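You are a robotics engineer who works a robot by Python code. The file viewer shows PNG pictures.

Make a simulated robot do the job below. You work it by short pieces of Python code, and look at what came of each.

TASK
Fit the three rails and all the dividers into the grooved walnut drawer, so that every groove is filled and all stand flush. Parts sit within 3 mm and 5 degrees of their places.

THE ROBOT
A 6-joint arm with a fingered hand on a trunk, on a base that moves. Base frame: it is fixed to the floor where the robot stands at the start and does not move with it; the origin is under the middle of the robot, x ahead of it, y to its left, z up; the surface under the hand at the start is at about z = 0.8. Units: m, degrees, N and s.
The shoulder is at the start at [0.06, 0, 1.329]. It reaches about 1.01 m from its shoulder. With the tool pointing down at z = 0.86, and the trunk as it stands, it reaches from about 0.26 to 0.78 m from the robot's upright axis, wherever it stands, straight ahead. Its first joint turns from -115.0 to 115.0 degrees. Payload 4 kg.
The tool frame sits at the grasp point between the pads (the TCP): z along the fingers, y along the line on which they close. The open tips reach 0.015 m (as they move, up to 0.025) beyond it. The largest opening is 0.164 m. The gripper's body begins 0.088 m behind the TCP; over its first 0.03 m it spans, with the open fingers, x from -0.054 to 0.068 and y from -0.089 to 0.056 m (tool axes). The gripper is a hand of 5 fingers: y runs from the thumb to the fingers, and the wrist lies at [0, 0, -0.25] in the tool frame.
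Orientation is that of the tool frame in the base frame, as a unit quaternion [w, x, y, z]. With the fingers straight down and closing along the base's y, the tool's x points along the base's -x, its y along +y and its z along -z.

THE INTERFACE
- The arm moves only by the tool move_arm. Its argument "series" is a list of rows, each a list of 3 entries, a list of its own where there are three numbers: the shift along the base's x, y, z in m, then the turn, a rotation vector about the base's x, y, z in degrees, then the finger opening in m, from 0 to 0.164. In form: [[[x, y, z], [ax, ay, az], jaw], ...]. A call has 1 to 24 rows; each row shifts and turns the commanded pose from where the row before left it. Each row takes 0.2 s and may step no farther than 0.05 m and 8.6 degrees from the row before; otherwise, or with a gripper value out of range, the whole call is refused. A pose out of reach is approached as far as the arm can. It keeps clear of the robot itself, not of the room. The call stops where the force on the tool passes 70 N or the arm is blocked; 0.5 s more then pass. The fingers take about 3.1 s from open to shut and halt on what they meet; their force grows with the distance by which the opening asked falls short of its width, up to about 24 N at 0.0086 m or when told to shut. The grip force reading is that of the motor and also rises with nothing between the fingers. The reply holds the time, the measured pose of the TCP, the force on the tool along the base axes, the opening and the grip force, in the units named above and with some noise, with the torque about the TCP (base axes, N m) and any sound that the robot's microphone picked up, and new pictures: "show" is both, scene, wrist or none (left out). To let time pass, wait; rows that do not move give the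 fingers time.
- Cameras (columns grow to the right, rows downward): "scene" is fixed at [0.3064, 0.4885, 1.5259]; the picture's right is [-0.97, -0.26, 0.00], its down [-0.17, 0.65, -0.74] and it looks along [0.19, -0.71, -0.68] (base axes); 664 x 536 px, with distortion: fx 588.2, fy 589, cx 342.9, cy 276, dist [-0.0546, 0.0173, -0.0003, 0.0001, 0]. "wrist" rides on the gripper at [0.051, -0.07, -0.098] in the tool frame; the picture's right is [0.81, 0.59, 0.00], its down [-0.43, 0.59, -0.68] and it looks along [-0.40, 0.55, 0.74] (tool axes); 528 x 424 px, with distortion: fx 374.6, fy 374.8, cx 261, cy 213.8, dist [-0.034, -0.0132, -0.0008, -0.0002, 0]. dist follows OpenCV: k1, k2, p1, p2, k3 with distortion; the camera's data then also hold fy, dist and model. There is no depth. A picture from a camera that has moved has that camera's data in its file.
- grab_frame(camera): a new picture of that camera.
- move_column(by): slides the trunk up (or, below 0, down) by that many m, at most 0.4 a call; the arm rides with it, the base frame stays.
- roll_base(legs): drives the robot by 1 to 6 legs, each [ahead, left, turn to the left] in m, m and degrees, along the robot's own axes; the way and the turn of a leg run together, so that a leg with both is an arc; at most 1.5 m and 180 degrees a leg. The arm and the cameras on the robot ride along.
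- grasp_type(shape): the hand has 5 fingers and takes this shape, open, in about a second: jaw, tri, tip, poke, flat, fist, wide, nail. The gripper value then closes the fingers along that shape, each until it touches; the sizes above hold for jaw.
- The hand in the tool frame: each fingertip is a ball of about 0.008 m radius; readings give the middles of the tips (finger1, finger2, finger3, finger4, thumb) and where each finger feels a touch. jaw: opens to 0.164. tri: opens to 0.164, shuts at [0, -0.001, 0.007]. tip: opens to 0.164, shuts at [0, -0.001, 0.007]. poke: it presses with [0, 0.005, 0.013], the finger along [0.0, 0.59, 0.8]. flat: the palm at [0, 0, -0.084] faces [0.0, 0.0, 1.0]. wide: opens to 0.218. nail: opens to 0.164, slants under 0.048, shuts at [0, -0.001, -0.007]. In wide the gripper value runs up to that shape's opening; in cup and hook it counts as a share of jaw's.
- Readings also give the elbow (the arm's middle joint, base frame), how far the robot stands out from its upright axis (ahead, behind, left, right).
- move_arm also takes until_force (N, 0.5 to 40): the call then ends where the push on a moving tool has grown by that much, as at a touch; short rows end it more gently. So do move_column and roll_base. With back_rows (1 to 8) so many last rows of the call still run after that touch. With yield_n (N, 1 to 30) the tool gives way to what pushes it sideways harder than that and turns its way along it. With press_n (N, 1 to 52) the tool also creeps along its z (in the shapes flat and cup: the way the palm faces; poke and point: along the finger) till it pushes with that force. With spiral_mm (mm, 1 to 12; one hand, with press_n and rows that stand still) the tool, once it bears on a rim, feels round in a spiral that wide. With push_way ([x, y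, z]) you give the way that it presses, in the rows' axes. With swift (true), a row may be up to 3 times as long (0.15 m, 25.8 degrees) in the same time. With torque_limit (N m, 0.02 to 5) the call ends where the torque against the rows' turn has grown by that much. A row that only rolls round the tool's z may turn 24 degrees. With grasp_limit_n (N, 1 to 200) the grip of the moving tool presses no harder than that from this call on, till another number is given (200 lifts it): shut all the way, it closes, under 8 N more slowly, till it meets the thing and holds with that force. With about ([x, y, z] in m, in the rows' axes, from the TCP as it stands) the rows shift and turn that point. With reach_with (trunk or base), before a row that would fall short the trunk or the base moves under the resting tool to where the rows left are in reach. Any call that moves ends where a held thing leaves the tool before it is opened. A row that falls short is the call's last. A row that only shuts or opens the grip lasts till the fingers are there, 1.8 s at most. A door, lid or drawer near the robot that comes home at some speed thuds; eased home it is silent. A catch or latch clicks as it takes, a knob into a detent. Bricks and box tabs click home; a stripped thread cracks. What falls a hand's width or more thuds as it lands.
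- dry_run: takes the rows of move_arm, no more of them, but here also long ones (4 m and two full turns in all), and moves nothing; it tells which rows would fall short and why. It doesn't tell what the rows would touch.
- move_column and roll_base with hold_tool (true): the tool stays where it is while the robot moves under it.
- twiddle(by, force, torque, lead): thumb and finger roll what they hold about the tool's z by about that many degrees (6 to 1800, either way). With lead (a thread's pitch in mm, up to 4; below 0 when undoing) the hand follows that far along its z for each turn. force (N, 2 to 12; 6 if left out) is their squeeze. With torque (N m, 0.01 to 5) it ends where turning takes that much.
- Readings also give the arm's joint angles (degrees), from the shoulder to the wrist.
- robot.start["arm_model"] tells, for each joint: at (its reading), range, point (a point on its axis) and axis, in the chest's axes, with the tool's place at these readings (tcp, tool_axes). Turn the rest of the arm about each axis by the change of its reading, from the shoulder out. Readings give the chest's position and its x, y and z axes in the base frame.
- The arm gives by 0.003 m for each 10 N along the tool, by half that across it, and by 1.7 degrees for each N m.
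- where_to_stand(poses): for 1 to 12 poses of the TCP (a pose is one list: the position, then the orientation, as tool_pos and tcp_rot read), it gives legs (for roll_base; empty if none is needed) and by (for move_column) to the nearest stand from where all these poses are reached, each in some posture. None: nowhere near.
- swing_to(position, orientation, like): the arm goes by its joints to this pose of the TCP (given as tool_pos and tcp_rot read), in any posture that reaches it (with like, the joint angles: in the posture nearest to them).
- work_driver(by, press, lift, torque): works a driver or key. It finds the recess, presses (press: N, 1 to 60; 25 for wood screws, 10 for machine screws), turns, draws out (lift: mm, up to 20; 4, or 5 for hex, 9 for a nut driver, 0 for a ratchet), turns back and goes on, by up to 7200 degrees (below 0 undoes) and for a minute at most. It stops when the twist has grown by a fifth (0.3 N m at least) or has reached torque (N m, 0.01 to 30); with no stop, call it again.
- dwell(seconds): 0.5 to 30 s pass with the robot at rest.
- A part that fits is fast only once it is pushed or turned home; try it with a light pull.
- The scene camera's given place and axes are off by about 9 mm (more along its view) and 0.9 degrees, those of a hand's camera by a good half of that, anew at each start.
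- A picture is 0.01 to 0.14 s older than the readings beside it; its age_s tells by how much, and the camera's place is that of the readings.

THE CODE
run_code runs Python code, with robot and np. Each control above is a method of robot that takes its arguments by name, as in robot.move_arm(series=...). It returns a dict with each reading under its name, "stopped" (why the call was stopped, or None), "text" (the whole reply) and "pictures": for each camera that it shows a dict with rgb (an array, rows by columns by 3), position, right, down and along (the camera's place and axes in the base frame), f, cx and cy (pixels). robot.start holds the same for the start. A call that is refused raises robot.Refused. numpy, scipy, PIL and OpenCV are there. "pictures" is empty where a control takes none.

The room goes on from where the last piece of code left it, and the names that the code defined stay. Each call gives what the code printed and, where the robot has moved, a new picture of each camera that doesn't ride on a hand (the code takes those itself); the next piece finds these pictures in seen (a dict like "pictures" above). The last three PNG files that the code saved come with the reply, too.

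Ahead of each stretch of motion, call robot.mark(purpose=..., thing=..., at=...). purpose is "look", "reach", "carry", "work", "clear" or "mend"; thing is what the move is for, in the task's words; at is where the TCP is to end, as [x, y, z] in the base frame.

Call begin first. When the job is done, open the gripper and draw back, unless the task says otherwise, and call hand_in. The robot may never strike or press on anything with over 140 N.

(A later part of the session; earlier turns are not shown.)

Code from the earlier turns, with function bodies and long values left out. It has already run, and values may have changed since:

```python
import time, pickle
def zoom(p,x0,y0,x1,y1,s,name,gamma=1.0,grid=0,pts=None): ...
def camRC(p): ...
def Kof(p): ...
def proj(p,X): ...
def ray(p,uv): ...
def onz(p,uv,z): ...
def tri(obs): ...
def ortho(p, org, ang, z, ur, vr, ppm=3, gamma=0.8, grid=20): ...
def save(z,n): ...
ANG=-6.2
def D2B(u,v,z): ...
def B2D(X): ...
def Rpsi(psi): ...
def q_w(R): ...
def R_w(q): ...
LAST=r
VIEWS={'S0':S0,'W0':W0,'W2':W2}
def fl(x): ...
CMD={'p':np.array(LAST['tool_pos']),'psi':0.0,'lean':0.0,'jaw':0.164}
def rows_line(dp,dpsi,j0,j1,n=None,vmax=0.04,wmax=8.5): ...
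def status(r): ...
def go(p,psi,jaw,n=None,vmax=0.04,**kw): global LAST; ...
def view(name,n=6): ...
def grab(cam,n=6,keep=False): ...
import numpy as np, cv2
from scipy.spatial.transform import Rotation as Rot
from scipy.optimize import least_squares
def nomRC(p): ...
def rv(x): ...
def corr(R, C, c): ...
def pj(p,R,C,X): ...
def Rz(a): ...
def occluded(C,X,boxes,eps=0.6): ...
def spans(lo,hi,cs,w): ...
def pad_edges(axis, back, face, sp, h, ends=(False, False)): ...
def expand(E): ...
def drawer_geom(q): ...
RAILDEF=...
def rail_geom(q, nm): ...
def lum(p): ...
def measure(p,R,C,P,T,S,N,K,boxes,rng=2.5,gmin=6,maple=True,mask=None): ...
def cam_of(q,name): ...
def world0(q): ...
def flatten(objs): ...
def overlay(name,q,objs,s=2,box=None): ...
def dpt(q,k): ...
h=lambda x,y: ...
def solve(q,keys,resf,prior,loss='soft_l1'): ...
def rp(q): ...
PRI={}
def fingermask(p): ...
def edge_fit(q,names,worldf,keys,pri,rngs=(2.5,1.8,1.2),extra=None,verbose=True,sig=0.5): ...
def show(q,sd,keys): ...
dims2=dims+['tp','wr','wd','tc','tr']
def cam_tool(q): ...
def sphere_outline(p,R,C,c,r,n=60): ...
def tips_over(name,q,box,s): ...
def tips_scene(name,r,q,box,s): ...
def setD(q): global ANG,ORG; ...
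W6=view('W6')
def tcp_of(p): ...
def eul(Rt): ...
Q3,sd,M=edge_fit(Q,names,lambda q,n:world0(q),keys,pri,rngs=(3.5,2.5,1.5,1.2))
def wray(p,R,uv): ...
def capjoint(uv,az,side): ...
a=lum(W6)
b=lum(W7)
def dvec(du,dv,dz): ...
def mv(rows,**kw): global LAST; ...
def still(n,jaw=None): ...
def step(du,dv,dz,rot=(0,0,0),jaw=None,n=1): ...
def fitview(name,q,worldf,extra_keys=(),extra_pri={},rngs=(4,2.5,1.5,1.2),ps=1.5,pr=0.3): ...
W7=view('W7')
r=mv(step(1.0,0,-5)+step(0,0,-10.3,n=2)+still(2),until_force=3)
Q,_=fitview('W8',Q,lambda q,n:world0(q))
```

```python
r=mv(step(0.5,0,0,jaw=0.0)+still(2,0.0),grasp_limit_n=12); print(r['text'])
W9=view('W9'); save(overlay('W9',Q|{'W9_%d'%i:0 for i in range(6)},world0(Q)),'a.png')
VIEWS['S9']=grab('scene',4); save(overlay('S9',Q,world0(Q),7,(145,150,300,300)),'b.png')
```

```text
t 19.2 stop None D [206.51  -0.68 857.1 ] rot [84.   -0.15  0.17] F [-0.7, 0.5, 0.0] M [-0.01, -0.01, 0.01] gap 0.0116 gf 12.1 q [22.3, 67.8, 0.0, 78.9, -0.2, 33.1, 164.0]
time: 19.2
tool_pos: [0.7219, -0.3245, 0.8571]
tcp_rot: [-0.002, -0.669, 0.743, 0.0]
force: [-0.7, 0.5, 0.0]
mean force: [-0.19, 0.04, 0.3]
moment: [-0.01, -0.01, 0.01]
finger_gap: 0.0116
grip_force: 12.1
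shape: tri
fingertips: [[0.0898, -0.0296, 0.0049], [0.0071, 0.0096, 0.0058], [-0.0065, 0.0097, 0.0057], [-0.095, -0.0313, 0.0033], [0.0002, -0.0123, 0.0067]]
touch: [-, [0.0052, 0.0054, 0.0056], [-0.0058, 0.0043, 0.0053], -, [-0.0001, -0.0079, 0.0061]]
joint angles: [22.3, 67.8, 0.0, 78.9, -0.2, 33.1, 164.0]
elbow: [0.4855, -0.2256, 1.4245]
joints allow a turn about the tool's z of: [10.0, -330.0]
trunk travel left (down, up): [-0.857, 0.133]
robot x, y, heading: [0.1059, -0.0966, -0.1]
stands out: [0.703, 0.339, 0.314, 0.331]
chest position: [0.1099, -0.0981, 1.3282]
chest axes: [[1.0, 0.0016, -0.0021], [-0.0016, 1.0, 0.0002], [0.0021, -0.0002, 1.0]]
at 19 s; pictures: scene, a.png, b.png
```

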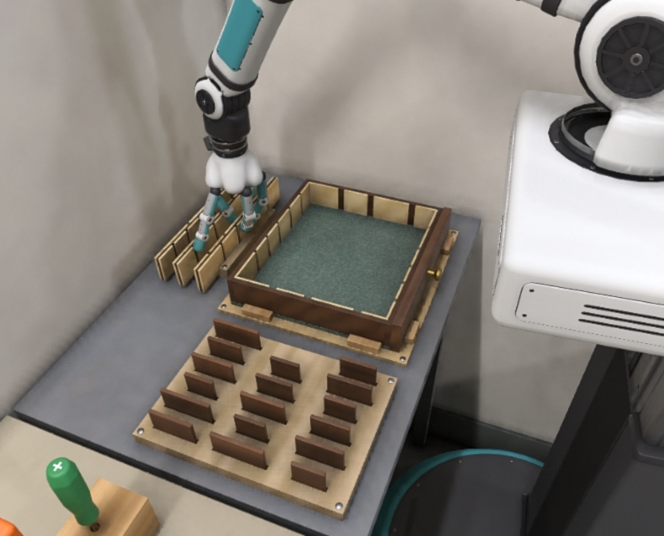

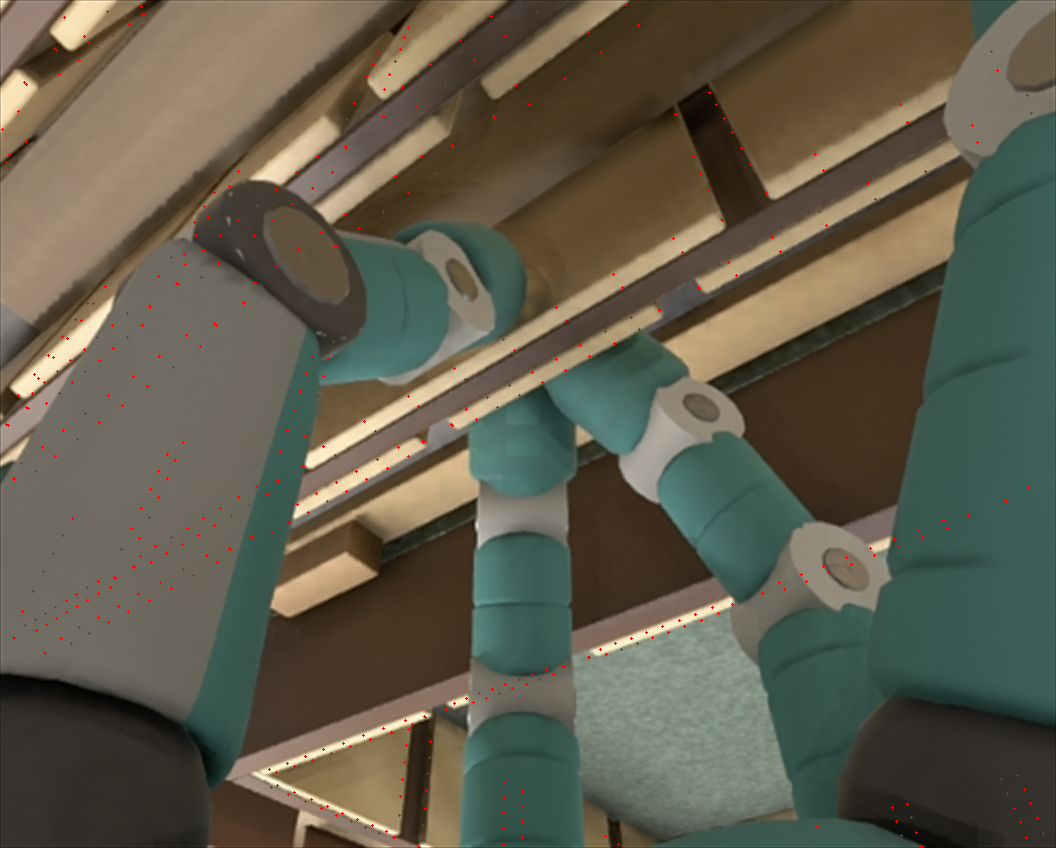

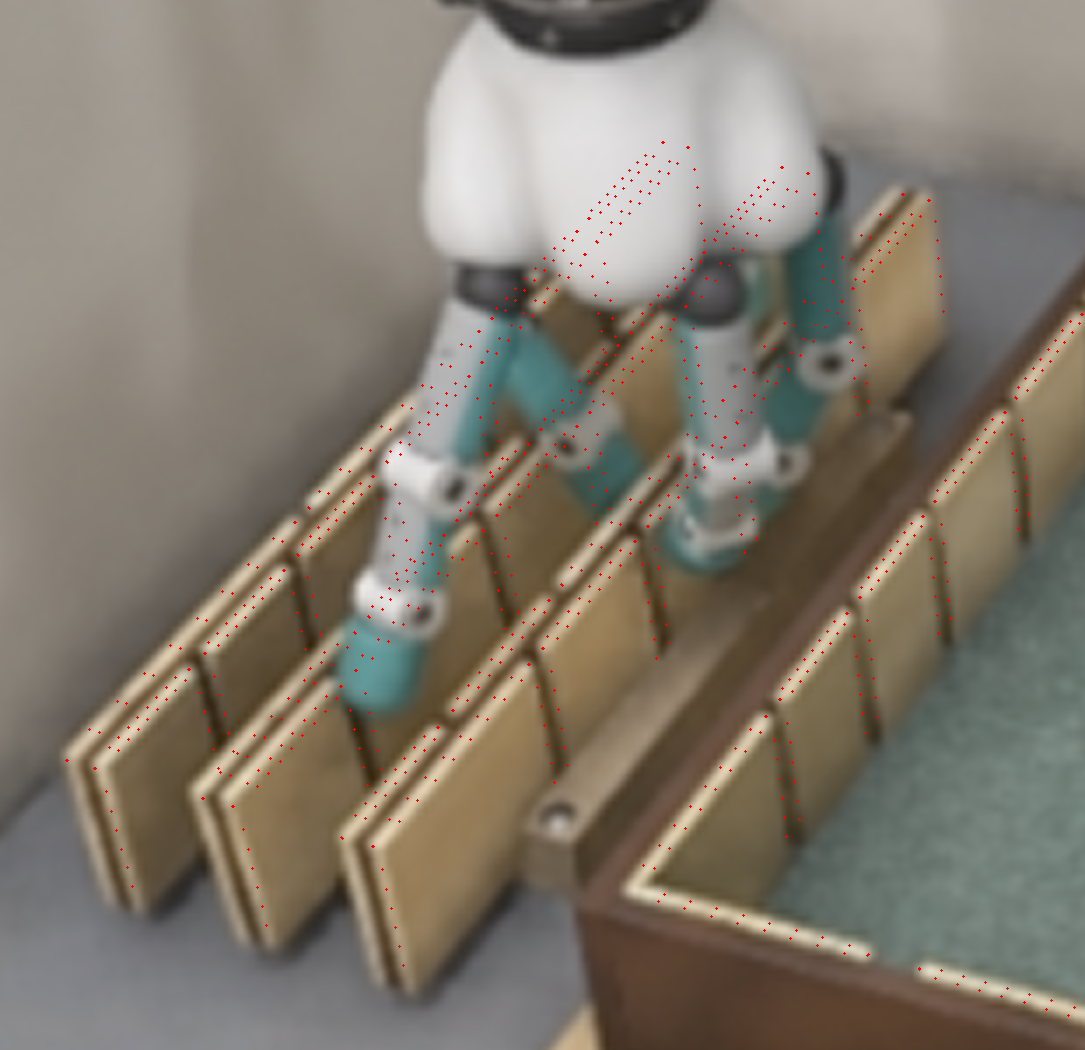

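```python
robot.mark(purpose='carry',thing='rail (nearest one) to the middle grooves',at=fl(D2B(0,0,0.868)))
r=mv(step(0,0,3)+step(0,0,4)+step(0,0,6)+step(0,0,10)+step(0,0,16)+step(0,0,20)+step(0,0,16)); print(r['text'])
W10=view('W10'); zoom(W10,0,0,528,424,2,'a.png',0.8)
VIEWS['S10']=grab('scene',4); save(overlay('S10',Q,world0(Q),7,(135,120,300,300)),'b.png')
```

```text
t 21.0 stop None D [206.23  -0.91 931.4 ] rot [84.   -0.08  0.09] F [-0.3, 0.7, -1.8] M [0.05, -0.02, -0.04] gap 0.011 gf 12.1 q [22.3, 58.1, 0.0, 84.6, -0.2, 37.1, 164.0]
time: 21.0
tool_pos: [0.7216, -0.3247, 0.9314]
tcp_rot: [-0.001, -0.669, 0.743, 0.0]
force: [-0.3, 0.7, -1.8]
moment: [0.05, -0.02, -0.04]
finger_gap: 0.011
grip_force: 12.1
shape: tri
fingertips: [[0.0898, -0.0296, 0.0049], [0.0071, 0.0096, 0.0058], [-0.0065, 0.0097, 0.0057], [-0.095, -0.0313, 0.0033], [0.0002, -0.0123, 0.0067]]
touch: [-, [0.0061, 0.0055, 0.006], [-0.0055, 0.0055, 0.0056], -, [0.0004, -0.0085, 0.0064]]
joint angles: [22.3, 58.1, 0.0, 84.6, -0.2, 37.1, 164.0]
elbow: [0.4627, -0.2183, 1.4807]
joints allow a turn about the tool's z of: [10.0, -330.0]
trunk travel left (down, up): [-0.857, 0.133]
robot x, y, heading: [0.1059, -0.0965, -0.1]
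stands out: [0.704, 0.339, 0.314, 0.331]
chest position: [0.1097, -0.098, 1.3282]
chest axes: [[1.0, 0.0015, -0.002], [-0.0015, 1.0, 0.0001], [0.002, -0.0001, 1.0]]
at 21 s; pictures: scene, a.png, b.png
```

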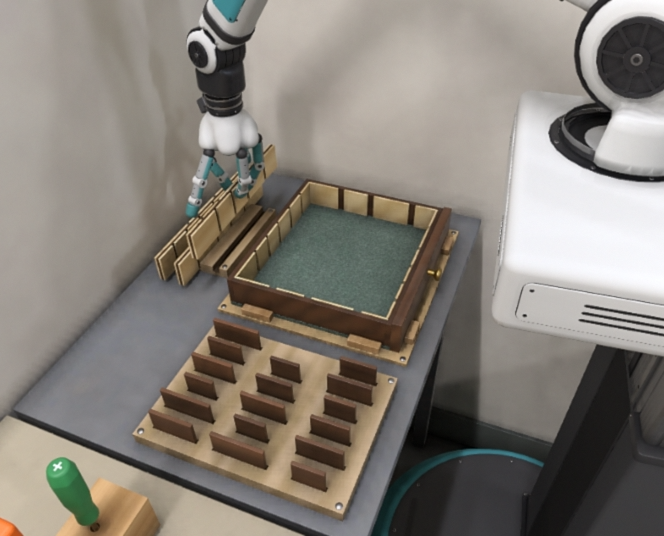

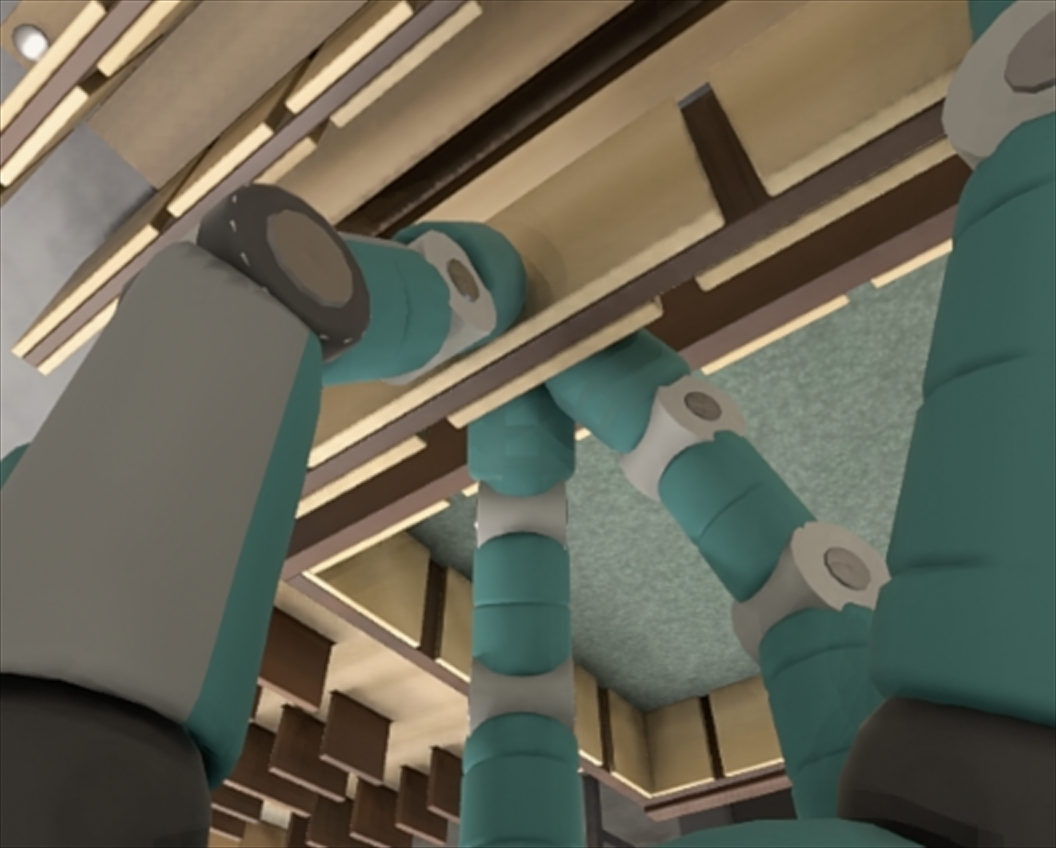

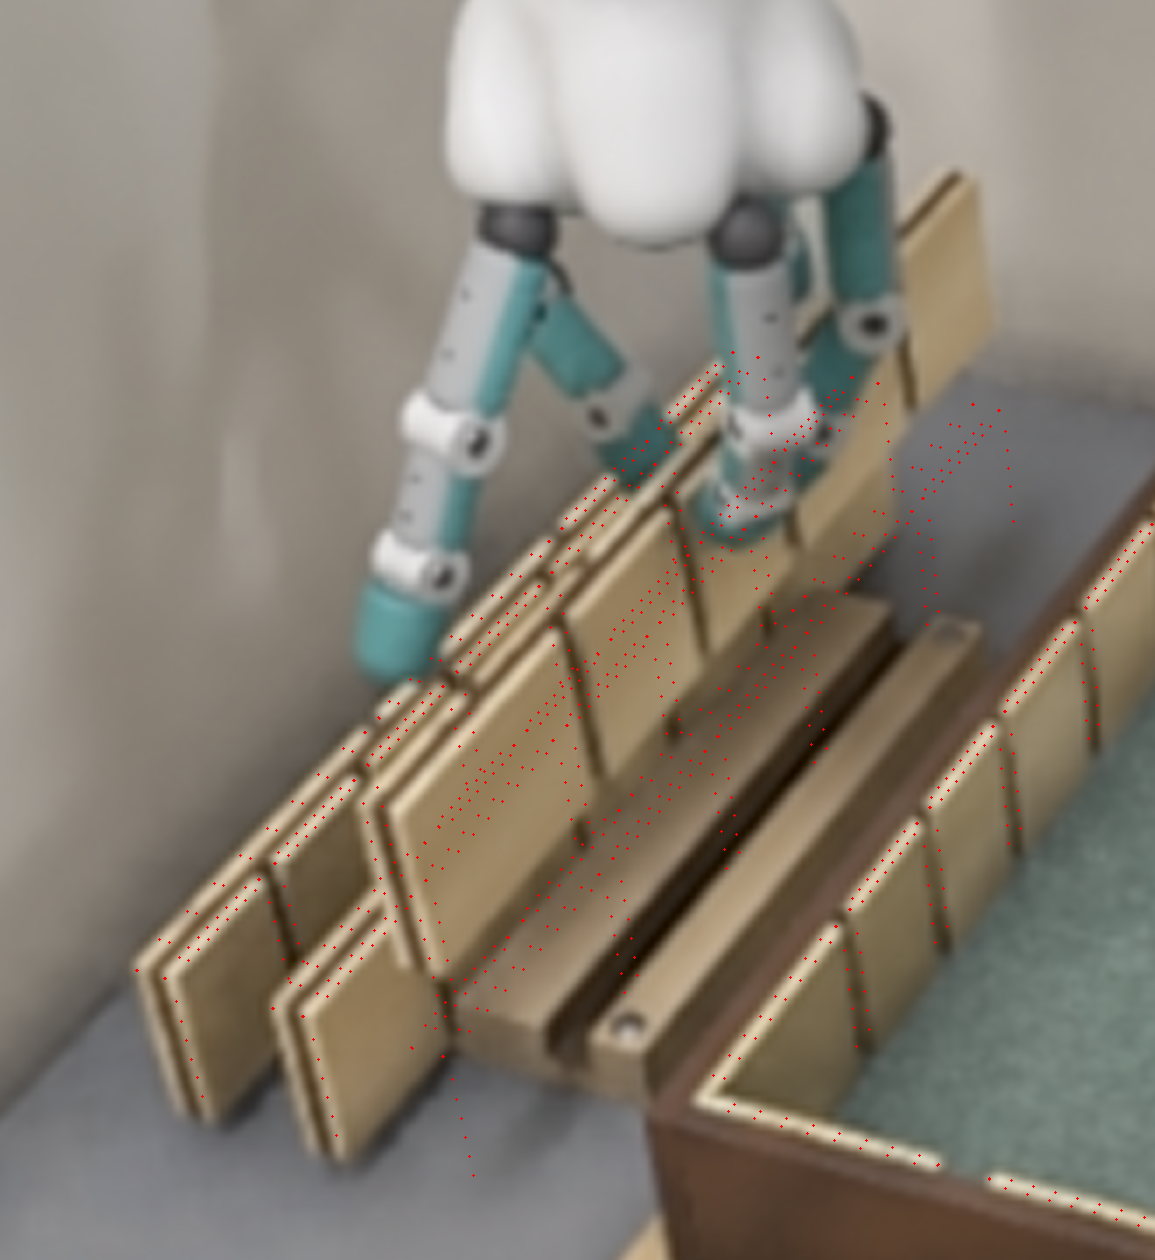

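```python
def tcp_q(q,name):
    t,Rt=tcp_of(VIEWS[name]); d=np.array([q.get(name+'_%d'%i,0.) for i in range(6)])
    return t+d[:3],rv(d[3:])@Rt
# held part: frame H0 in the tool (top middle, z up), with small turn hr* about its own axes
def held_pose(q,wname):
    t,Rt=tcp_q(q,wname); return Rt@HELD['R0']@rv([q['hr0'],q['hr1'],q['hr2']]), t+Rt@np.array([q['ht0'],q['ht1'],q['ht2']])
PLACE={'A':'held','B':'rack','C':'rack'}
def rail_pose_in(q,nm):
    Rd=Rz(q['dyaw']); i={'C':0,'A':1,'B':2}[nm]
    return Rd@rv([q.get(nm+'p%d'%k,0.) for k in (3,4,5)]), np.array([q['dx'],q['dy'],q['dz']])+Rd@np.array([q['ur%d'%i]+q.get(nm+'p0',0.),q.get(nm+'p1',0.),q.get(nm+'p2',0.)])
def world(q,n):
    p=VIEWS[n]; pl=p.get('place',{'A':'rack','B':'rack','C':'rack'}); out=[]
    E,Bx=drawer_geom(q); out.append((Rz(q['dyaw']),np.array([q['dx'],q['dy'],q['dz']]),E,Bx))
    for nm in 'ABC':
        E,Bx=rail_geom(q,nm)
        if pl[nm]=='rack':
            out.append((Rz(q[nm+'yaw']),np.array([q[nm+'x'],q[nm+'y'],q['rz']]),E,Bx))
        elif pl[nm]=='held': out.append(held_pose(q,p['wv'])+(E,Bx))
        else: out.append(rail_pose_in(q,nm)+(E,Bx))
    c=np.array([q['Bx'],q['By'],q['rz']])
    out.append((Rz(q['dyaw']),c,[],[((a,-90,-50),(b,90,-32)) for a,b in ((-60,-47),(-33,-7),(7,33))]))
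    return out
def tag(w,s=None):
    for n in (w,s):
        if n: VIEWS[n].update(place=dict(PLACE),wv=w,state=w)
def handmask(q,sname,wname):
    # rough cover of the hand in the scene picture
    p=VIEWS[sname]; t,Rt=tcp_q(q,wname); R,C=cam_of(q,sname); m=np.zeros(p['rgb'].shape[:2],np.uint8)
    def cap(a,b,r):
        uv=pj(p,R,C,np.array([a,b],float)@Rt.T+t); rr=r*588/np.linalg.norm(t-C)*1.12
        cv2.line(m,tuple(uv[0].round().astype(int)),tuple(uv[1].round().astype(int)),1,int(2*rr+1))
    cap((0,0,-105),(0,0,-125),58); cap((0,0,-125),(0,0,-400),48); cap((51,-70,-100),(45,-62,-125),22)
    for tip in np.array(VIEWS[wname]['r']['fingertips'])*1000:
        r=np.hypot(*tip[:2]); e=np.r_[tip[:2]/r,0]; z=np.array([0,0,1.])
        if r>70: pts=[tip,e*(r+42)/2+z*-42+e*6,e*44+z*-85]
        else: pts=[tip,e*(r+16)+z*-10,e*(0.6*r+42)+z*-39,e*44+z*-85]
        for a,b in zip(pts,pts[1:]): cap(a,b,12)
    return m>0
def look(k,scene=True):
    w='W%s'%k; s='S%s'%k if scene else None
    view(w); 
    if scene: VIEWS[s]=grab('scene',4)
    tag(w,s)
    if scene: VIEWS[s]['mask']=handmask({**Q},s,w)
    return w,s
tag('W10','S10'); VIEWS['S10']['mask']=handmask(Q,'S10','W10')
t8,Rt8=tcp_q(Q,'W8'); HELD={'R0':Rpsi(-96.0).as_matrix().T@Rz(-6.0)}; print(HELD['R0'].round(2))
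ht=Rt8.T@(np.array([Q['Ax'],Q['Ay'],Q['rz']])-t8); print(ht)
Q.update(ht0=ht[0],ht1=-1.5,ht2=ht[2],hr0=0,hr1=0,hr2=0)
HK=['ht0','ht1','ht2','hr0','hr1','hr2']
def fitheld(q,w,s,rngs=(5,3,2,1.3),hs=(2,1,2,1.5,2,1.5),ps=1.2):
    ks=[w+'_%d'%i for i in range(6)]; pr_={k:(0,ps if i<3 else 0.2) for i,k in enumerate(ks)}
    pr_.update({k:(q[k],sg) for k,sg in zip(HK,hs)})
    q=dict(q); q.update({k:q.get(k,0.) for k in ks})
    q,sd,M=edge_fit(q,[n for n in (w,s) if n],world,ks+HK,pr_,rngs=rngs)
    show(q,sd,ks+HK); return q,sd
def inD(q,R,t):
    Rd=Rz(q['dyaw']); return Rd.T@R, Rd.T@(t-np.array([q['dx'],q['dy'],q['dz']]))
def rail_report(q,w,nm):
    R,t=inD(q,*held_pose(q,w)); u0=q['ur%d'%{'C':0,'A':1,'B':2}[nm]]; L=q['Lr']/2
    print('rot',Rot.from_matrix(R).as_rotvec(degrees=True).round(2),'bottom ends rel. to groove/rim: +v',(R@[0,L,-50]+t-[u0,L,0]).round(2),'-v',(R@[0,-L,-50]+t-[u0,-L,0]).round(2))
    return R,t
Q,sd=fitheld(Q,'W10','S10')
save(overlay('W10',Q,world(Q,'W10')),'a.png'); save(overlay('S10',Q,world(Q,'S10'),7,(135,120,300,300)),'b.png')
```

```text
[[-0.  1.  0.]
 [ 1.  0.  0.]
 [ 0.  0. -1.]]
[-0.9702 -2.8045  1.7924]
W10 281 mad 0.206; S10 799 mad 0.121; 
W10_0=0.20(0.05)  W10_1=1.24(0.14)  W10_2=1.29(0.10)  W10_3=-0.04(0.04)  W10_4=0.00(0.03)  W10_5=-0.02(0.02)  ht0=-0.89(0.04)  ht1=-2.52(0.08)  ht2=1.14(0.12)  hr0=0.42(0.08)  hr1=-1.76(0.37)  hr2=0.28(0.05)
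at 21 s; pictures: a.png, b.png
```

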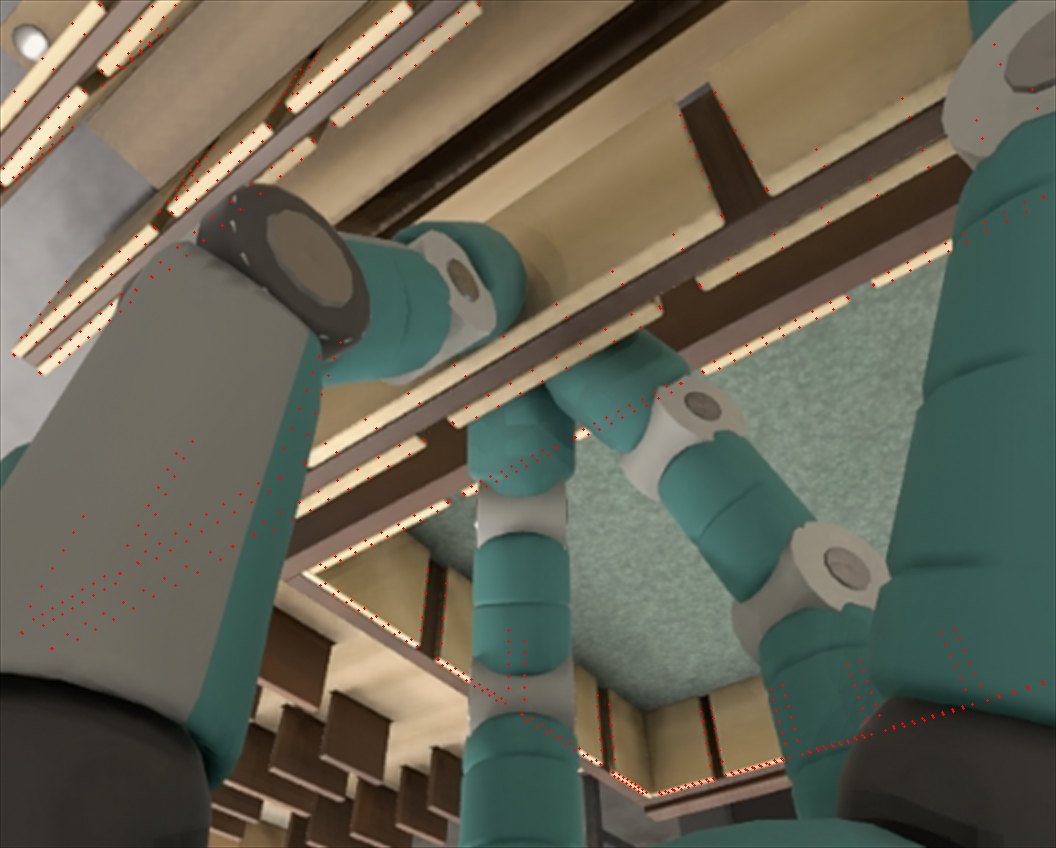

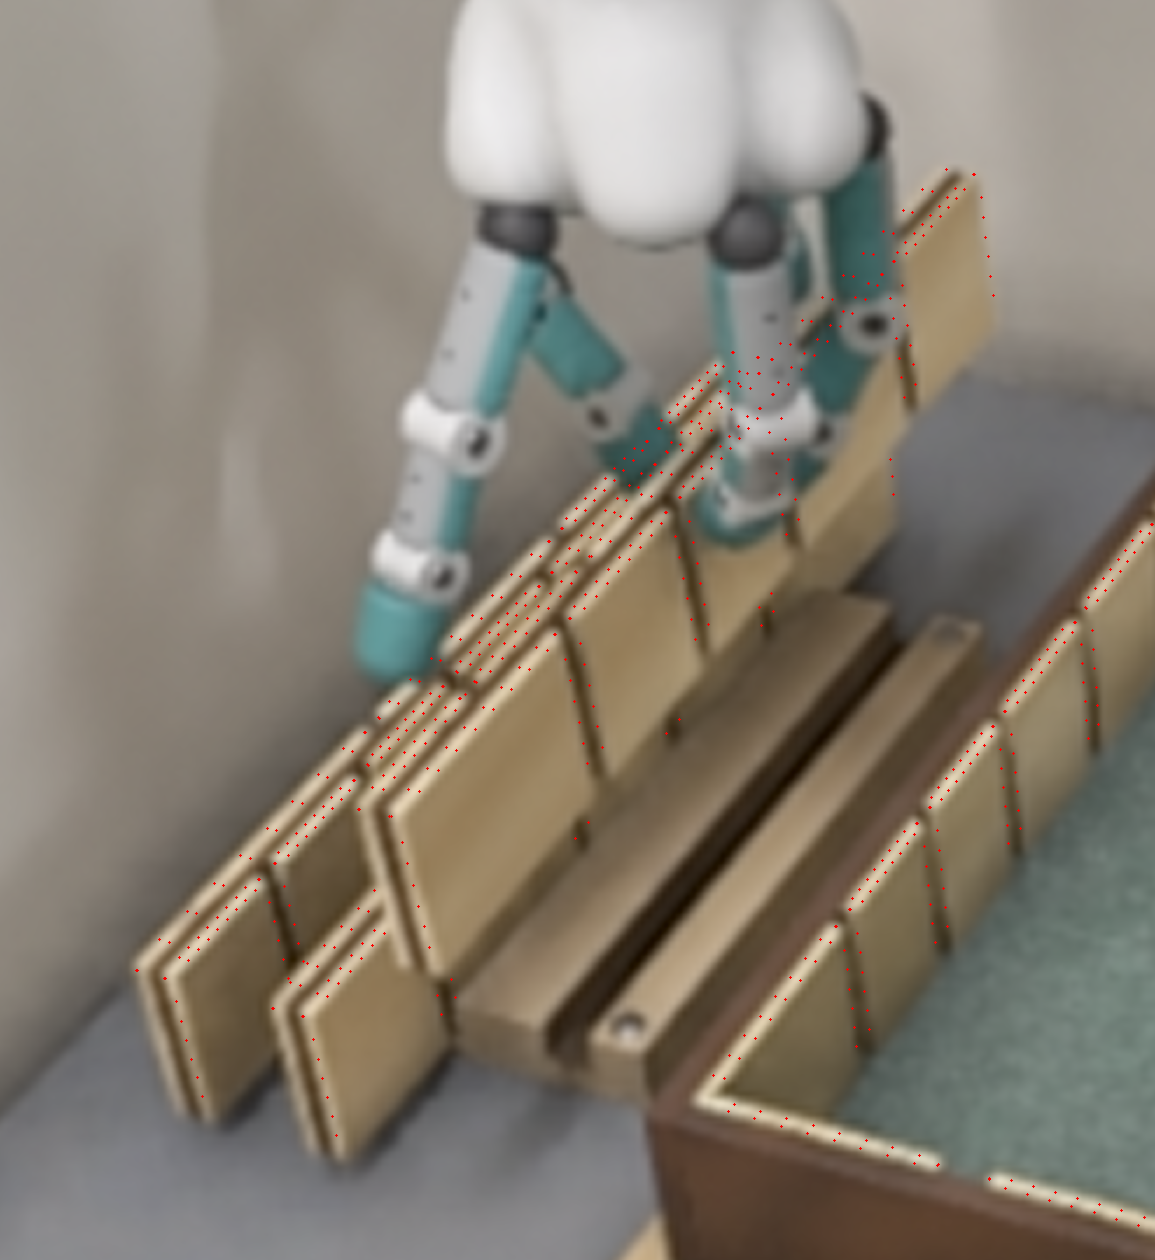

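```python
def pad_edges(axis,back,face,sp,h,ends=(False,False),bottom=True):
    E=[];Bx=[]; sg=np.sign(face-back)
    def P(al,ac,z): return (al,ac,z) if axis==0 else (ac,al,z)
    up=(0,0,1)
    for i,(a,b) in enumerate(sp):
        ma=6 if i==0 else 2.0; mb=6 if i==len(sp)-1 else 2.0
        E.append((P(a+ma,back,0),P(b-mb,back,0),P(0,sg,0),up,8,0))
        E.append((P(a+ma,face,0),P(b-mb,face,0),P(0,-sg,0),up,8,1))
        if bottom: E.append((P(a+ma,face,-h),P(b-mb,face,-h),up,P(0,sg,0),8,4))
        for (e,s,mid,end) in ((a,1,i>0,ends[0]),(b,-1,i<len(sp)-1,ends[1])):
            if not (mid or end): continue
            E.append((P(e,back+0.4*(face-back),0),P(e,back+0.6*(face-back),0),P(s,0,0),up,2,2))
            E.append((P(e,face,-3),P(e,face,-h+3),P(s,0,0),P(0,sg,0),8,3 if mid else 5))
            if not mid: E.append((P(e,back,-3),P(e,back,-h+3),P(0,sg,0),P(-s,0,0),12,0))
        Bx.append((P(a,min(back,face),-h),P(b,max(back,face),0)))
    return E,Bx
def drawer_geom(q):
    Hu,Hv,tp=q['Hu'],q['Hv'],q['tp']; h=q['hd']
    ur=[q['ur%d'%i] for i in range(3)]; vf=[q['vf%d'%i] for i in range(5)]; vb=[q['vb%d'%i] for i in range(5)]
    E=[];Bx=[]
    for ax,back,face,sp in ((0,Hv,Hv-tp,spans(-Hu,Hu,ur,q['wr'])),(0,-Hv,-Hv+tp,spans(-Hu,Hu,ur,q['wr'])),(1,-Hu,-Hu+tp,spans(-Hv,Hv,vf,q['wd'])),(1,Hu,Hu-tp,spans(-Hv,Hv,vb,q['wd']))):
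        e,b=pad_edges(ax,back,face,sp,h); E+=e; Bx+=b
    w=8.5
    Bx+=[((-Hu-w,Hv,-55),(Hu+w,Hv+w,0)),((-Hu-w,-Hv-w,-55),(Hu+w,-Hv,0)),((Hu,-Hv,-55),(Hu+w,Hv,0)),((-Hu-w,-Hv,-55),(-Hu,Hv,0)),((-Hu-w-15,-Hv-w-3,-55),(-Hu-w,Hv+w+3,4))]
    return E,Bx
def rail_geom(q,nm):
    L=q['Lr']/2; c=q['tc']/2; t=q['tr']/2; h=q['hr']
    E=[];Bx=[((-c,-L,-h),(c,L,0))]
    for sg,ks in zip((-1,1),RAILDEF[nm]):
        e,b=pad_edges(1,sg*c,sg*t,spans(-L,L,[q[k] for k in ks],q['wd']),h,(True,True)); E+=e; Bx+=b
    return E,Bx
# rough heights from picked points
def hgt(name,q,top,uv):
    R,C=cam_of(q,name); r=least_squares(lambda h: pj(VIEWS[name],R,C,(top-[0,0,h[0]])[None])[0]-uv,[45.]); return r.x.round(2),r.fun.round(2)
Rd=Rz(Q['dyaw']); o=np.array([Q['dx'],Q['dy'],Q['dz']])
print(hgt('W3',Q,Rd@[Q['ur0']+Q['wr']/2,-Q['Hv']+Q['tp'],0]+o,h(249,186)),hgt('W3',Q,Rd@[Q['ur0']-Q['wr']/2,-Q['Hv']+Q['tp'],0]+o,h(225,158)),hgt('W4',Q,Rd@[Q['ur2']+Q['wr']/2,-Q['Hv']+Q['tp'],0]+o,h(754,322)))
for w,uv in (('W7',h(697,52)),('W8',h(709,85))):
    print(w,hgt(w,Q,Rz(Q['Ayaw'])@[-Q['tr']/2,Q['l2_0']+Q['wd']/2,0]+[Q['Ax'],Q['Ay'],Q['rz']],uv))
print(hgt('S0',Q,Rz(Q['Ayaw'])@[Q['tr']/2,-Q['Lr']/2,0]+[Q['Ax'],Q['Ay'],Q['rz']],(203.7,291.2)))
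zoom(VIEWS['W10'],300,20,420,130,8,'a.png',0.8,10); zoom(VIEWS['S10'],175,220,225,275,16,'b.png',0.8,10)
```

```text
(array([47.35]), array([-0.55, -0.34])) (array([49.06]), array([-0.13, -0.09])) (array([50.84]), array([-0.83,  0.32]))
W7 (array([40.73]), array([-0.41,  0.25]))
W8 (array([39.38]), array([-0.5 ,  0.28]))
(array([48.26]), array([-0.69,  0.15]))
at 21 s; pictures: a.png, b.png
```

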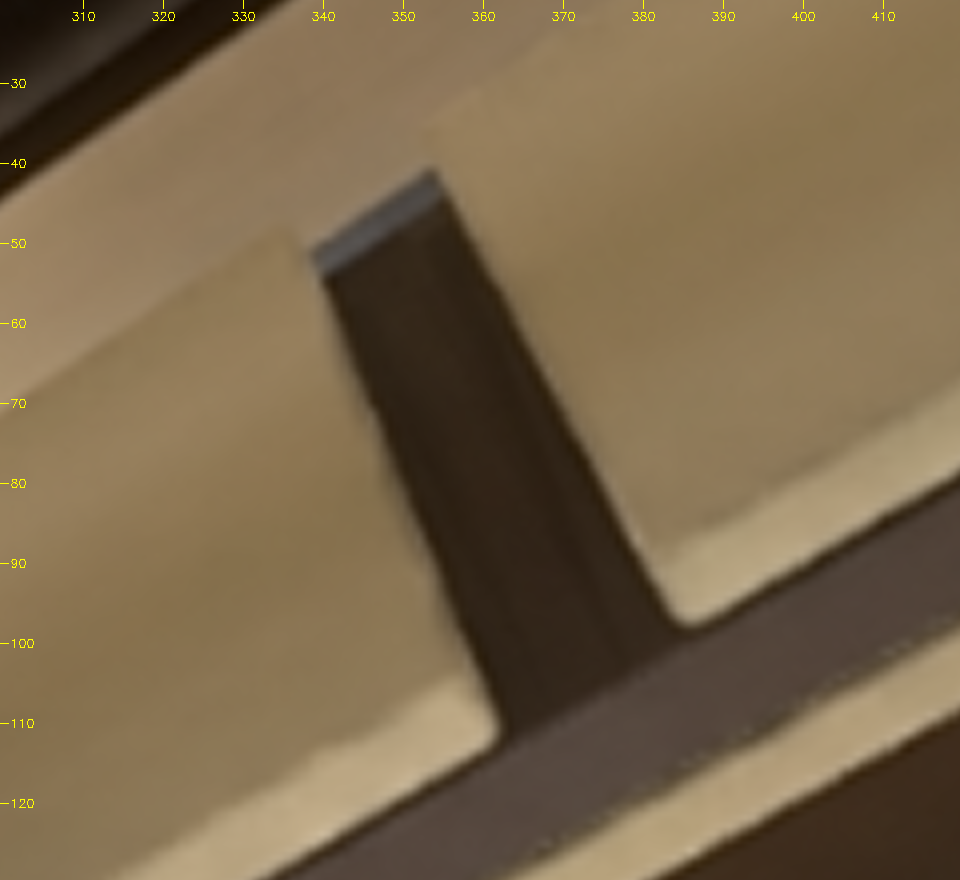

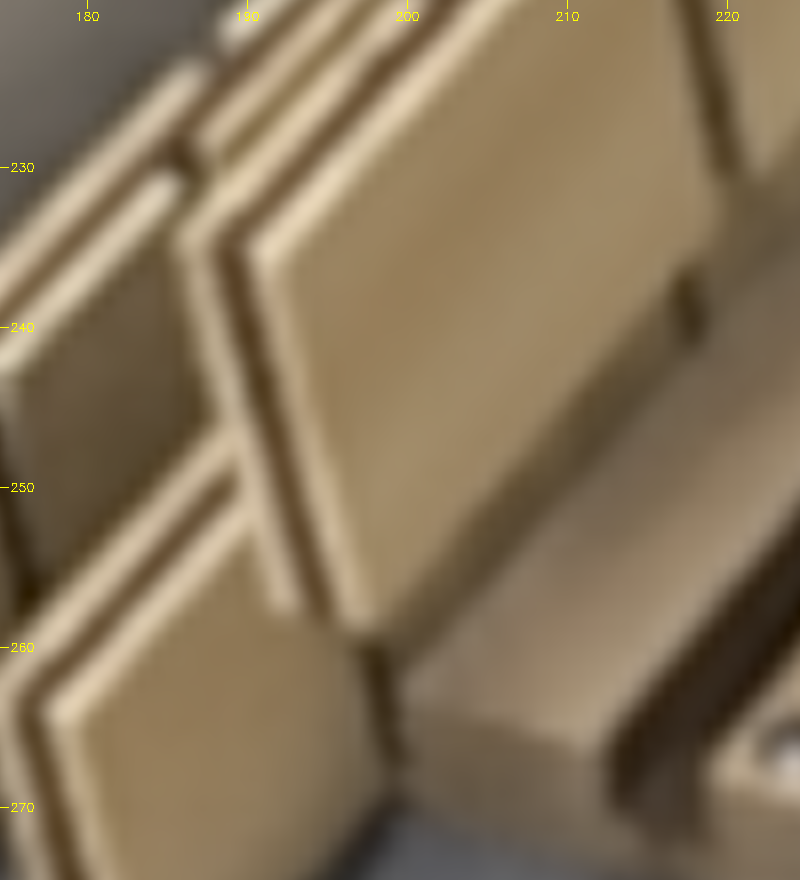

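```python
Q.update(hd=49.,hr=49.)
dims3=dims2+['hd','hr']; bk=['b%s%d'%(c,k) for c in 'SW' for k in range(6)]
def bigfit(q,names,extra=(),rngs=(2,1.5,1.2),xp={}):
    pri=dict(PRI); pri.update({k:(q[k],2.) for k in dims3}); pri.update({k:(0,0.15) for k in bk}); pri.update(xp)
    pri['he_z']=(0,1)
    keys=list(PRI)+dims3+bk+['dx','dy','dz','dyaw','rz']+[n+s for n in 'ABC' for s in ('x','y','yaw')]+list(extra)
    for n in names:
        if n[0]=='W':
            for i in range(6): keys.append(n+'_%d'%i); pri[n+'_%d'%i]=(0,0.9 if i<3 else 0.08)
    q,sd,M=edge_fit(q,names,world,keys,pri,rngs=rngs,extra=lambda qq: np.array([(cam_tool(qq)[1][2]+99.6)/0.5]))
    return q,sd,keys
t=time.time()
Q4,sd,keys=bigfit(Q,['S0','W0','W2','W3','W4','W5','W6','W7','W8','W10','S10'],HK); print(time.time()-t)
show(Q4,sd,keys); print(cam_tool(Q4)[1])
save(overlay('W10',Q4,world(Q4,'W10')),'a.png'); save(overlay('S10',Q4,world(Q4,'S10'),7,(135,120,300,300)),'b.png')
```

```text
S0 1417 mad 0.112; W0 349 mad 0.146; W2 334 mad 0.145; W3 719 mad 0.114; W4 300 mad 0.145; W5 456 mad 0.161; W6 264 mad 0.195; W7 239 mad 0.23; W8 205 mad 0.193; W10 317 mad 0.211; S10 1032 mad 0.149; 
20.782439947128296
he0=0.06(0.65)  he3=-0.12(0.03)  sc0=3.42(2.08)  sc3=0.40(0.03)  he1=6.68(0.53)  he4=0.16(0.10)  sc1=4.50(0.82)  sc4=-0.14(0.11)  he2=2.89(0.52)  he5=-0.04(0.11)  sc2=13.26(1.85)  sc5=-0.17(0.10)  Hu=132.68(0.26)  Hv=153.08(0.31)  Lr=304.29(0.63)  ur0=-83.55(0.17)  ur1=0.46(0.07)  ur2=62.48(0.13)  vf0=108.09(0.23)  vf1=64.04(0.17)  vf2=20.10(0.11)  vf3=-29.81(0.12)  vf4=-94.80(0.21)  vb0=79.98(0.18)  vb1=35.99(0.11)  vb2=-7.87(0.08)  vb3=-57.75(0.14)  vb4=-107.87(0.24)  l2_0=45.17(0.13)  l2_1=-49.90(0.16)  l2_2=-104.62(0.29)  l3_0=100.05(0.25)  l3_1=30.16(0.12)  l3_2=-19.82(0.09)  l3_3=-74.73(0.20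)  tp=2.83(0.05)  wr=13.23(0.10)  wd=6.97(0.05)  tc=5.63(0.05)  tr=11.37(0.05)  hd=49.35(0.22)  hr=49.82(0.37)  bS0=-0.30(0.02)  bS1=-0.45(0.02)  bS2=-0.21(0.03)  bS3=-0.06(0.03)  bS4=0.13(0.09)  bS5=-0.85(0.08)  bW0=-0.26(0.04)  bW1=-0.33(0.03)  bW2=0.00(0.04)  bW3=-0.17(0.03)  bW4=0.01(0.12)  bW5=-0.03(0.14)  dx=516.68(0.35)  dy=-302.68(0.36)  dz=864.46(0.69)  dyaw=-6.14(0.14)  rz=856.47(0.71)  Ax=722.36(0.51)  Ay=-324.56(0.58)  Ayaw=173.83(0.14)  Bx=762.00(0.57)  By=-329.10(0.66)  Byaw=-6.12(0.15)  Cx=801.79(0.64)  Cy=-333.35(0.75)  Cyaw=-6.11(0.15)  ht0=-0.82(0.49)  ht1=-2.55(0.46)  ht2=1.06(0.55)  hr0=0.47(0.07)  hr1=-1.79(0.26)  hr2=0.17(0.15)  W0_0=-0.66(0.55)  W0_1=0.48(0.61)  W0_2=0.64(0.43)  W0_3=0.00(0.06)  W0_4=0.07(0.04)  W0_5=0.05(0.03)  W2_0=0.33(0.56)  W2_1=0.03(0.61)  W2_2=0.75(0.43)  W2_3=-0.02(0.06)  W2_4=0.02(0.05)  W2_5=0.01(0.03)  W3_0=0.25(0.65)  W3_1=-0.53(0.64)  W3_2=-0.28(0.35)  W3_3=-0.03(0.04)  W3_4=0.03(0.05)  W3_5=0.02(0.04)  W4_0=-0.13(0.64)  W4_1=0.27(0.60)  W4_2=-0.25(0.35)  W4_3=-0.03(0.06)  W4_4=0.01(0.05)  W4_5=-0.04(0.04)  W5_0=1.04(0.38)  W5_1=-1.06(0.39)  W5_2=-0.63(0.32)  W5_3=-0.03(0.04)  W5_4=0.02(0.04)  W5_5=-0.02(0.03)  W6_0=-1.10(0.38)  W6_1=-1.13(0.39)  W6_2=-0.30(0.34)  W6_3=0.01(0.04)  W6_4=-0.04(0.05)  W6_5=0.00(0.03)  W7_0=-0.14(0.38)  W7_1=1.37(0.39)  W7_2=-0.74(0.35)  W7_3=0.09(0.04)  W7_4=-0.00(0.05)  W7_5=-0.02(0.03)  W8_0=0.18(0.38)  W8_1=0.33(0.39)  W8_2=-0.06(0.36)  W8_3=-0.01(0.04)  W8_4=-0.00(0.05)  W8_5=0.02(0.03)  W10_0=0.24(0.38)  W10_1=0.32(0.41)  W10_2=1.03(0.32)  W10_3=-0.01(0.04)  W10_4=0.02(0.04)  W10_5=-0.02(0.03)
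[ 47.2081 -65.3126 -99.6096]
at 21 s; pictures: a.png, b.png
```

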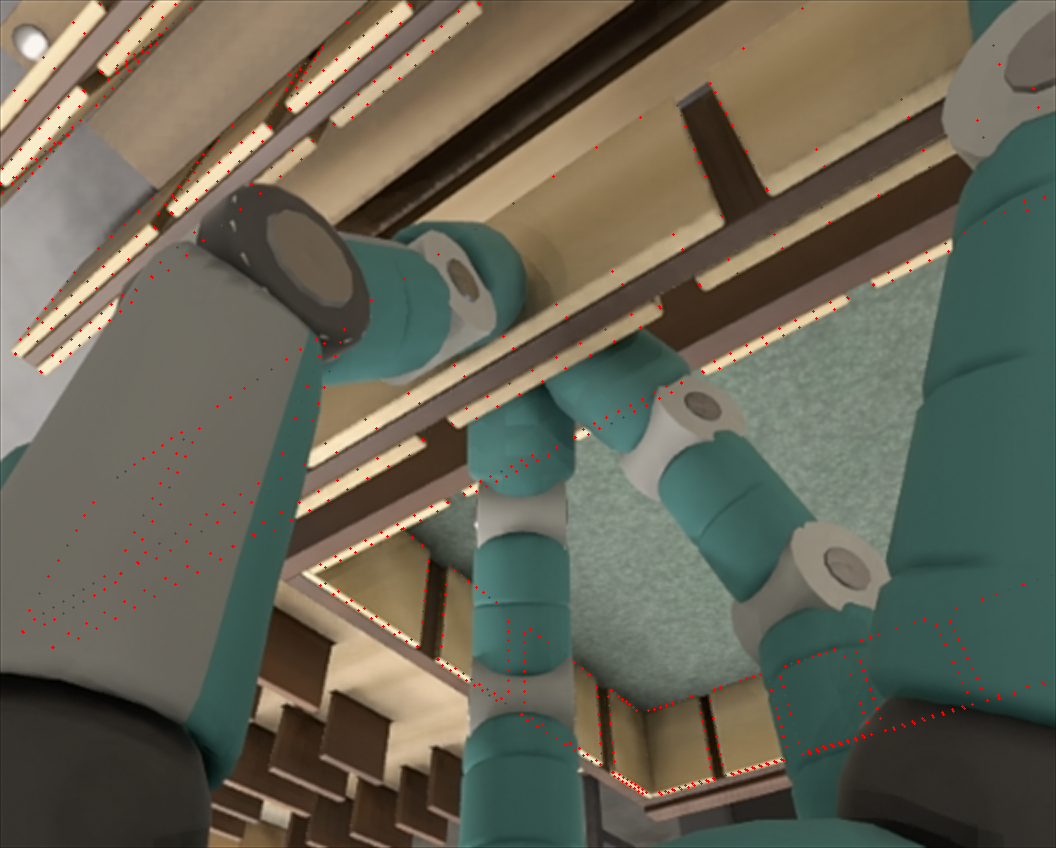

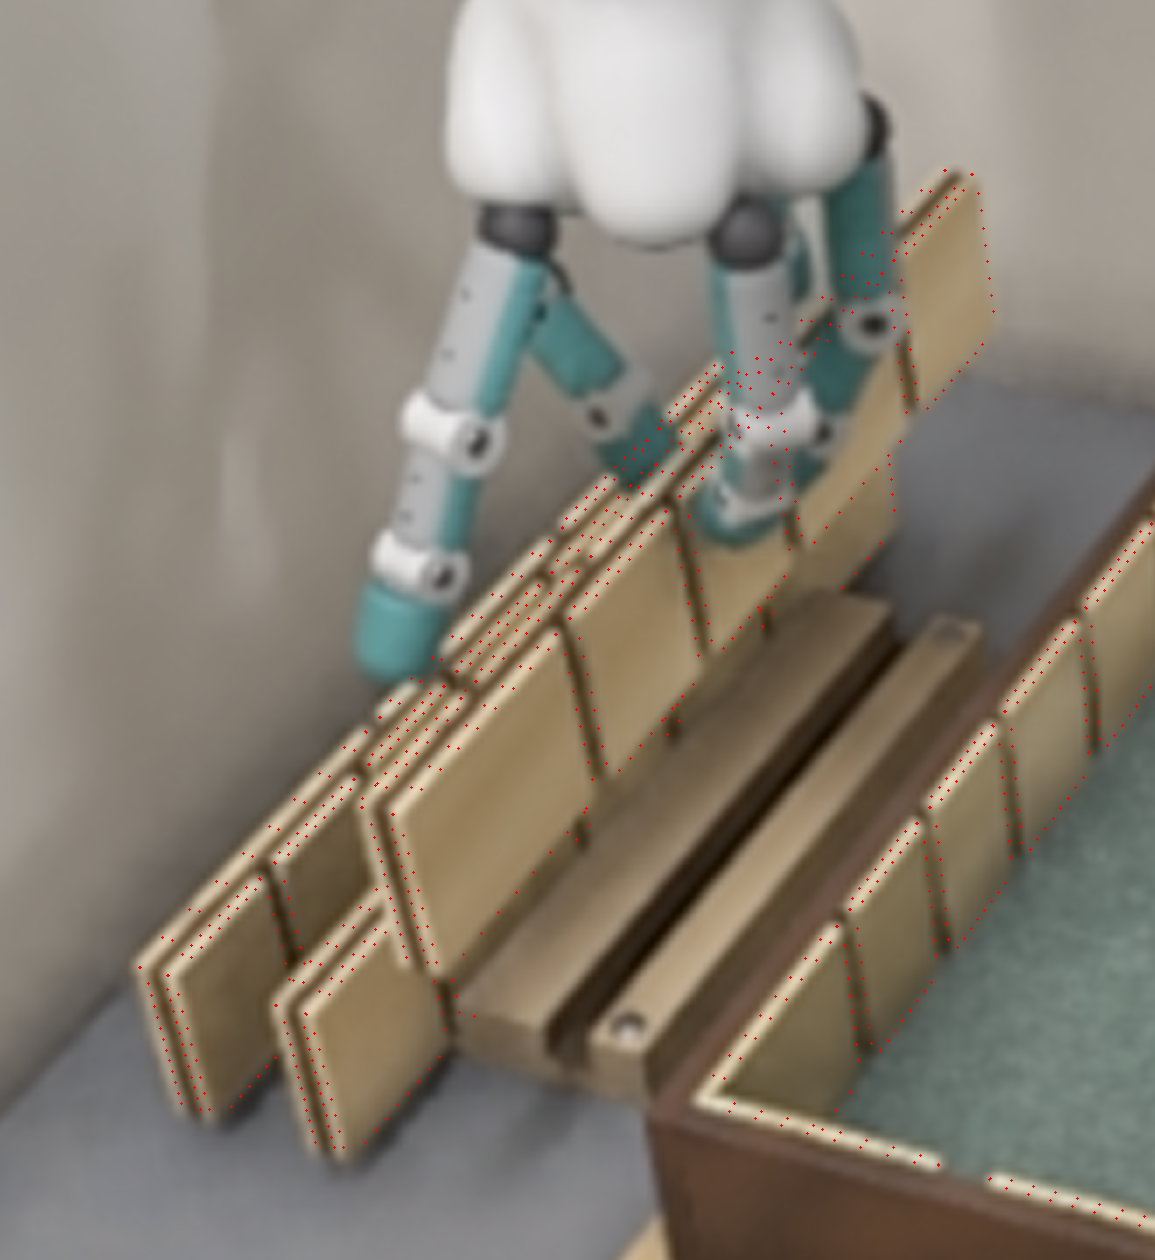

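```python
Q=Q4; setD(Q)
cm=np.cumsum([[0,0,0],[0.8,-3,-16],[1,0,-15.3],[0.5,0,75]],0); offs=[]
for n,c in zip(('W6','W7','W8','W10'),cm):
    t,Rt=tcp_q(Q,n); offs.append(B2D(t/1000)[0]-c); print(n,offs[-1].round(2),eul(Rt).round(2))
# commanded pose, as best known
CP=D2B(*(np.mean(offs,0)+cm[-1])[:2],(np.mean(offs,0)+cm[-1])[2]/1000)*1000
CR=Rpsi(np.mean([eul(tcp_q(Q,n)[1])[2] for n in ('W6','W7','W8','W10')])).as_matrix()
CR=tcp_q(Q,'W10')[1]
def mv(rows,**kw):
    global LAST,CP,CR
    r=robot.move_arm(series=rows,**kw); LAST=r; CMD['jaw']=rows[-1][2]
    if r['stopped'] is None:
        for d,a,j in rows: CP=CP+np.array(d)*1000; CR=rv(a)@CR
    else:
        CP=np.array(r['tool_pos'])*1000; CR=R_w(r['tcp_rot']).as_matrix()
    status(r); return r
def rows_from(poses,jaws):
    P,R=CP,CR; rows=[]
    for (p,r),j in zip(poses,jaws):
        rows.append([fl((p-P)/1000),fl(Rot.from_matrix(r@R.T).as_rotvec(degrees=True)),float(j)]); P,R=p,r
    return rows
def tcp_for_held(q,Rw,tw):
    Rh=HELD['R0']@rv([q['hr0'],q['hr1'],q['hr2']]); Rt=Rw@Rh.T
    return tw-Rt@np.array([q['ht0'],q['ht1'],q['ht2']]),Rt
def Dw(u,v,dz): return np.array([Q['dx'],Q['dy'],Q['dz']])+Rz(Q['dyaw'])@[u,v,dz]
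Pt,Rt=tcp_for_held(Q,Rz(Q['dyaw']),Dw(Q['ur1'],0,49.5+6))
print(B2D(Pt/1000),eul(Rt))
n=22; res=Rot.from_matrix(Rt@(Rz(180)@CR).T).as_rotvec(degrees=True); poses=[]
for i in range(1,n+1):
    s=i/n; e=min(1,s*1.15); e=e*e*(3-2*e)*0.5+e*0.5
    p=CP+(Pt-CP)*e; p[2]=CP[2]+4*np.sin(np.pi*min(1,s*1.2))+(Pt[2]-CP[2])*max(0,(s-0.8)/0.2)
    poses.append((p,rv(res*s)@Rz(180*s)@CR))
rows=rows_from(poses,[0.]*n)+still(2,0.)
print(robot.dry_run(series=rows)['text'])
r=mv(rows); w,s=look(11)
Q,sd=fitheld(Q,w,s); rail_report(Q,w,'A'); print('cmd',B2D(CP/1000),eul(CR),'seen',B2D(tcp_q(Q,w)[0]/1000),eul(tcp_q(Q,w)[1]))
save(overlay(w,Q,world(Q,w)),'a.png'); save(overlay(s,Q,world(Q,s),5,(250,130,450,340)),'b.png')
```

```text
W6 [202.77   3.74 889.48] [ 0.03  0.21 84.  ]
W7 [203.08   3.51 889.83] [-0.03  0.22 84.03]
W8 [202.26   2.36 889.56] [-0.04  0.16 84.07]
W10 [202.58   2.86 889.41] [ 0.02  0.26 84.06]
[[  3.0463   0.8254 920.9341]] [ -1.7878  -0.4745 -96.3041]
every row is in reach
fingertips at the last pose, as now bent (base frame): [[0.502, -0.21, 0.916], [0.532, -0.297, 0.914], [0.53, -0.31, 0.915], [0.48, -0.393, 0.92], [0.508, -0.301, 0.915]]
t 25.9 stop None D [  4.82   0.3  921.3 ] rot [-96.33  -0.54   1.98] F [-0.3, 0.0, -1.4] M [-0.03, -0.02, -0.03] gap 0.0111 gf 11.9 q [29.4, 44.2, 0.0, 121.3, -4.9, 15.9, -18.3]
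W11 345 mad 0.198; S11 1133 mad 0.116; 
W11_0=-0.20(0.12)  W11_1=-0.83(0.14)  W11_2=0.49(0.15)  W11_3=-0.07(0.04)  W11_4=-0.00(0.03)  W11_5=-0.03(0.03)  ht0=-0.83(0.05)  ht1=-2.81(0.11)  ht2=1.22(0.17)  hr0=-0.34(0.12)  hr1=-1.30(0.14)  hr2=-0.39(0.08)
rot [-0.99  0.6  -0.43] bottom ends rel. to groove/rim: +v [ 1.56 -1.56  4.89] -v [-0.72 -1.5  10.16]
cmd [[  3.0463   0.8254 920.9341]] [ -1.7878  -0.4745 -96.3041] seen [[  4.2568   0.1702 923.0902]] [ -1.9029  -0.6446 -96.1878]
at 26 s; pictures: scene, a.png, b.png
```

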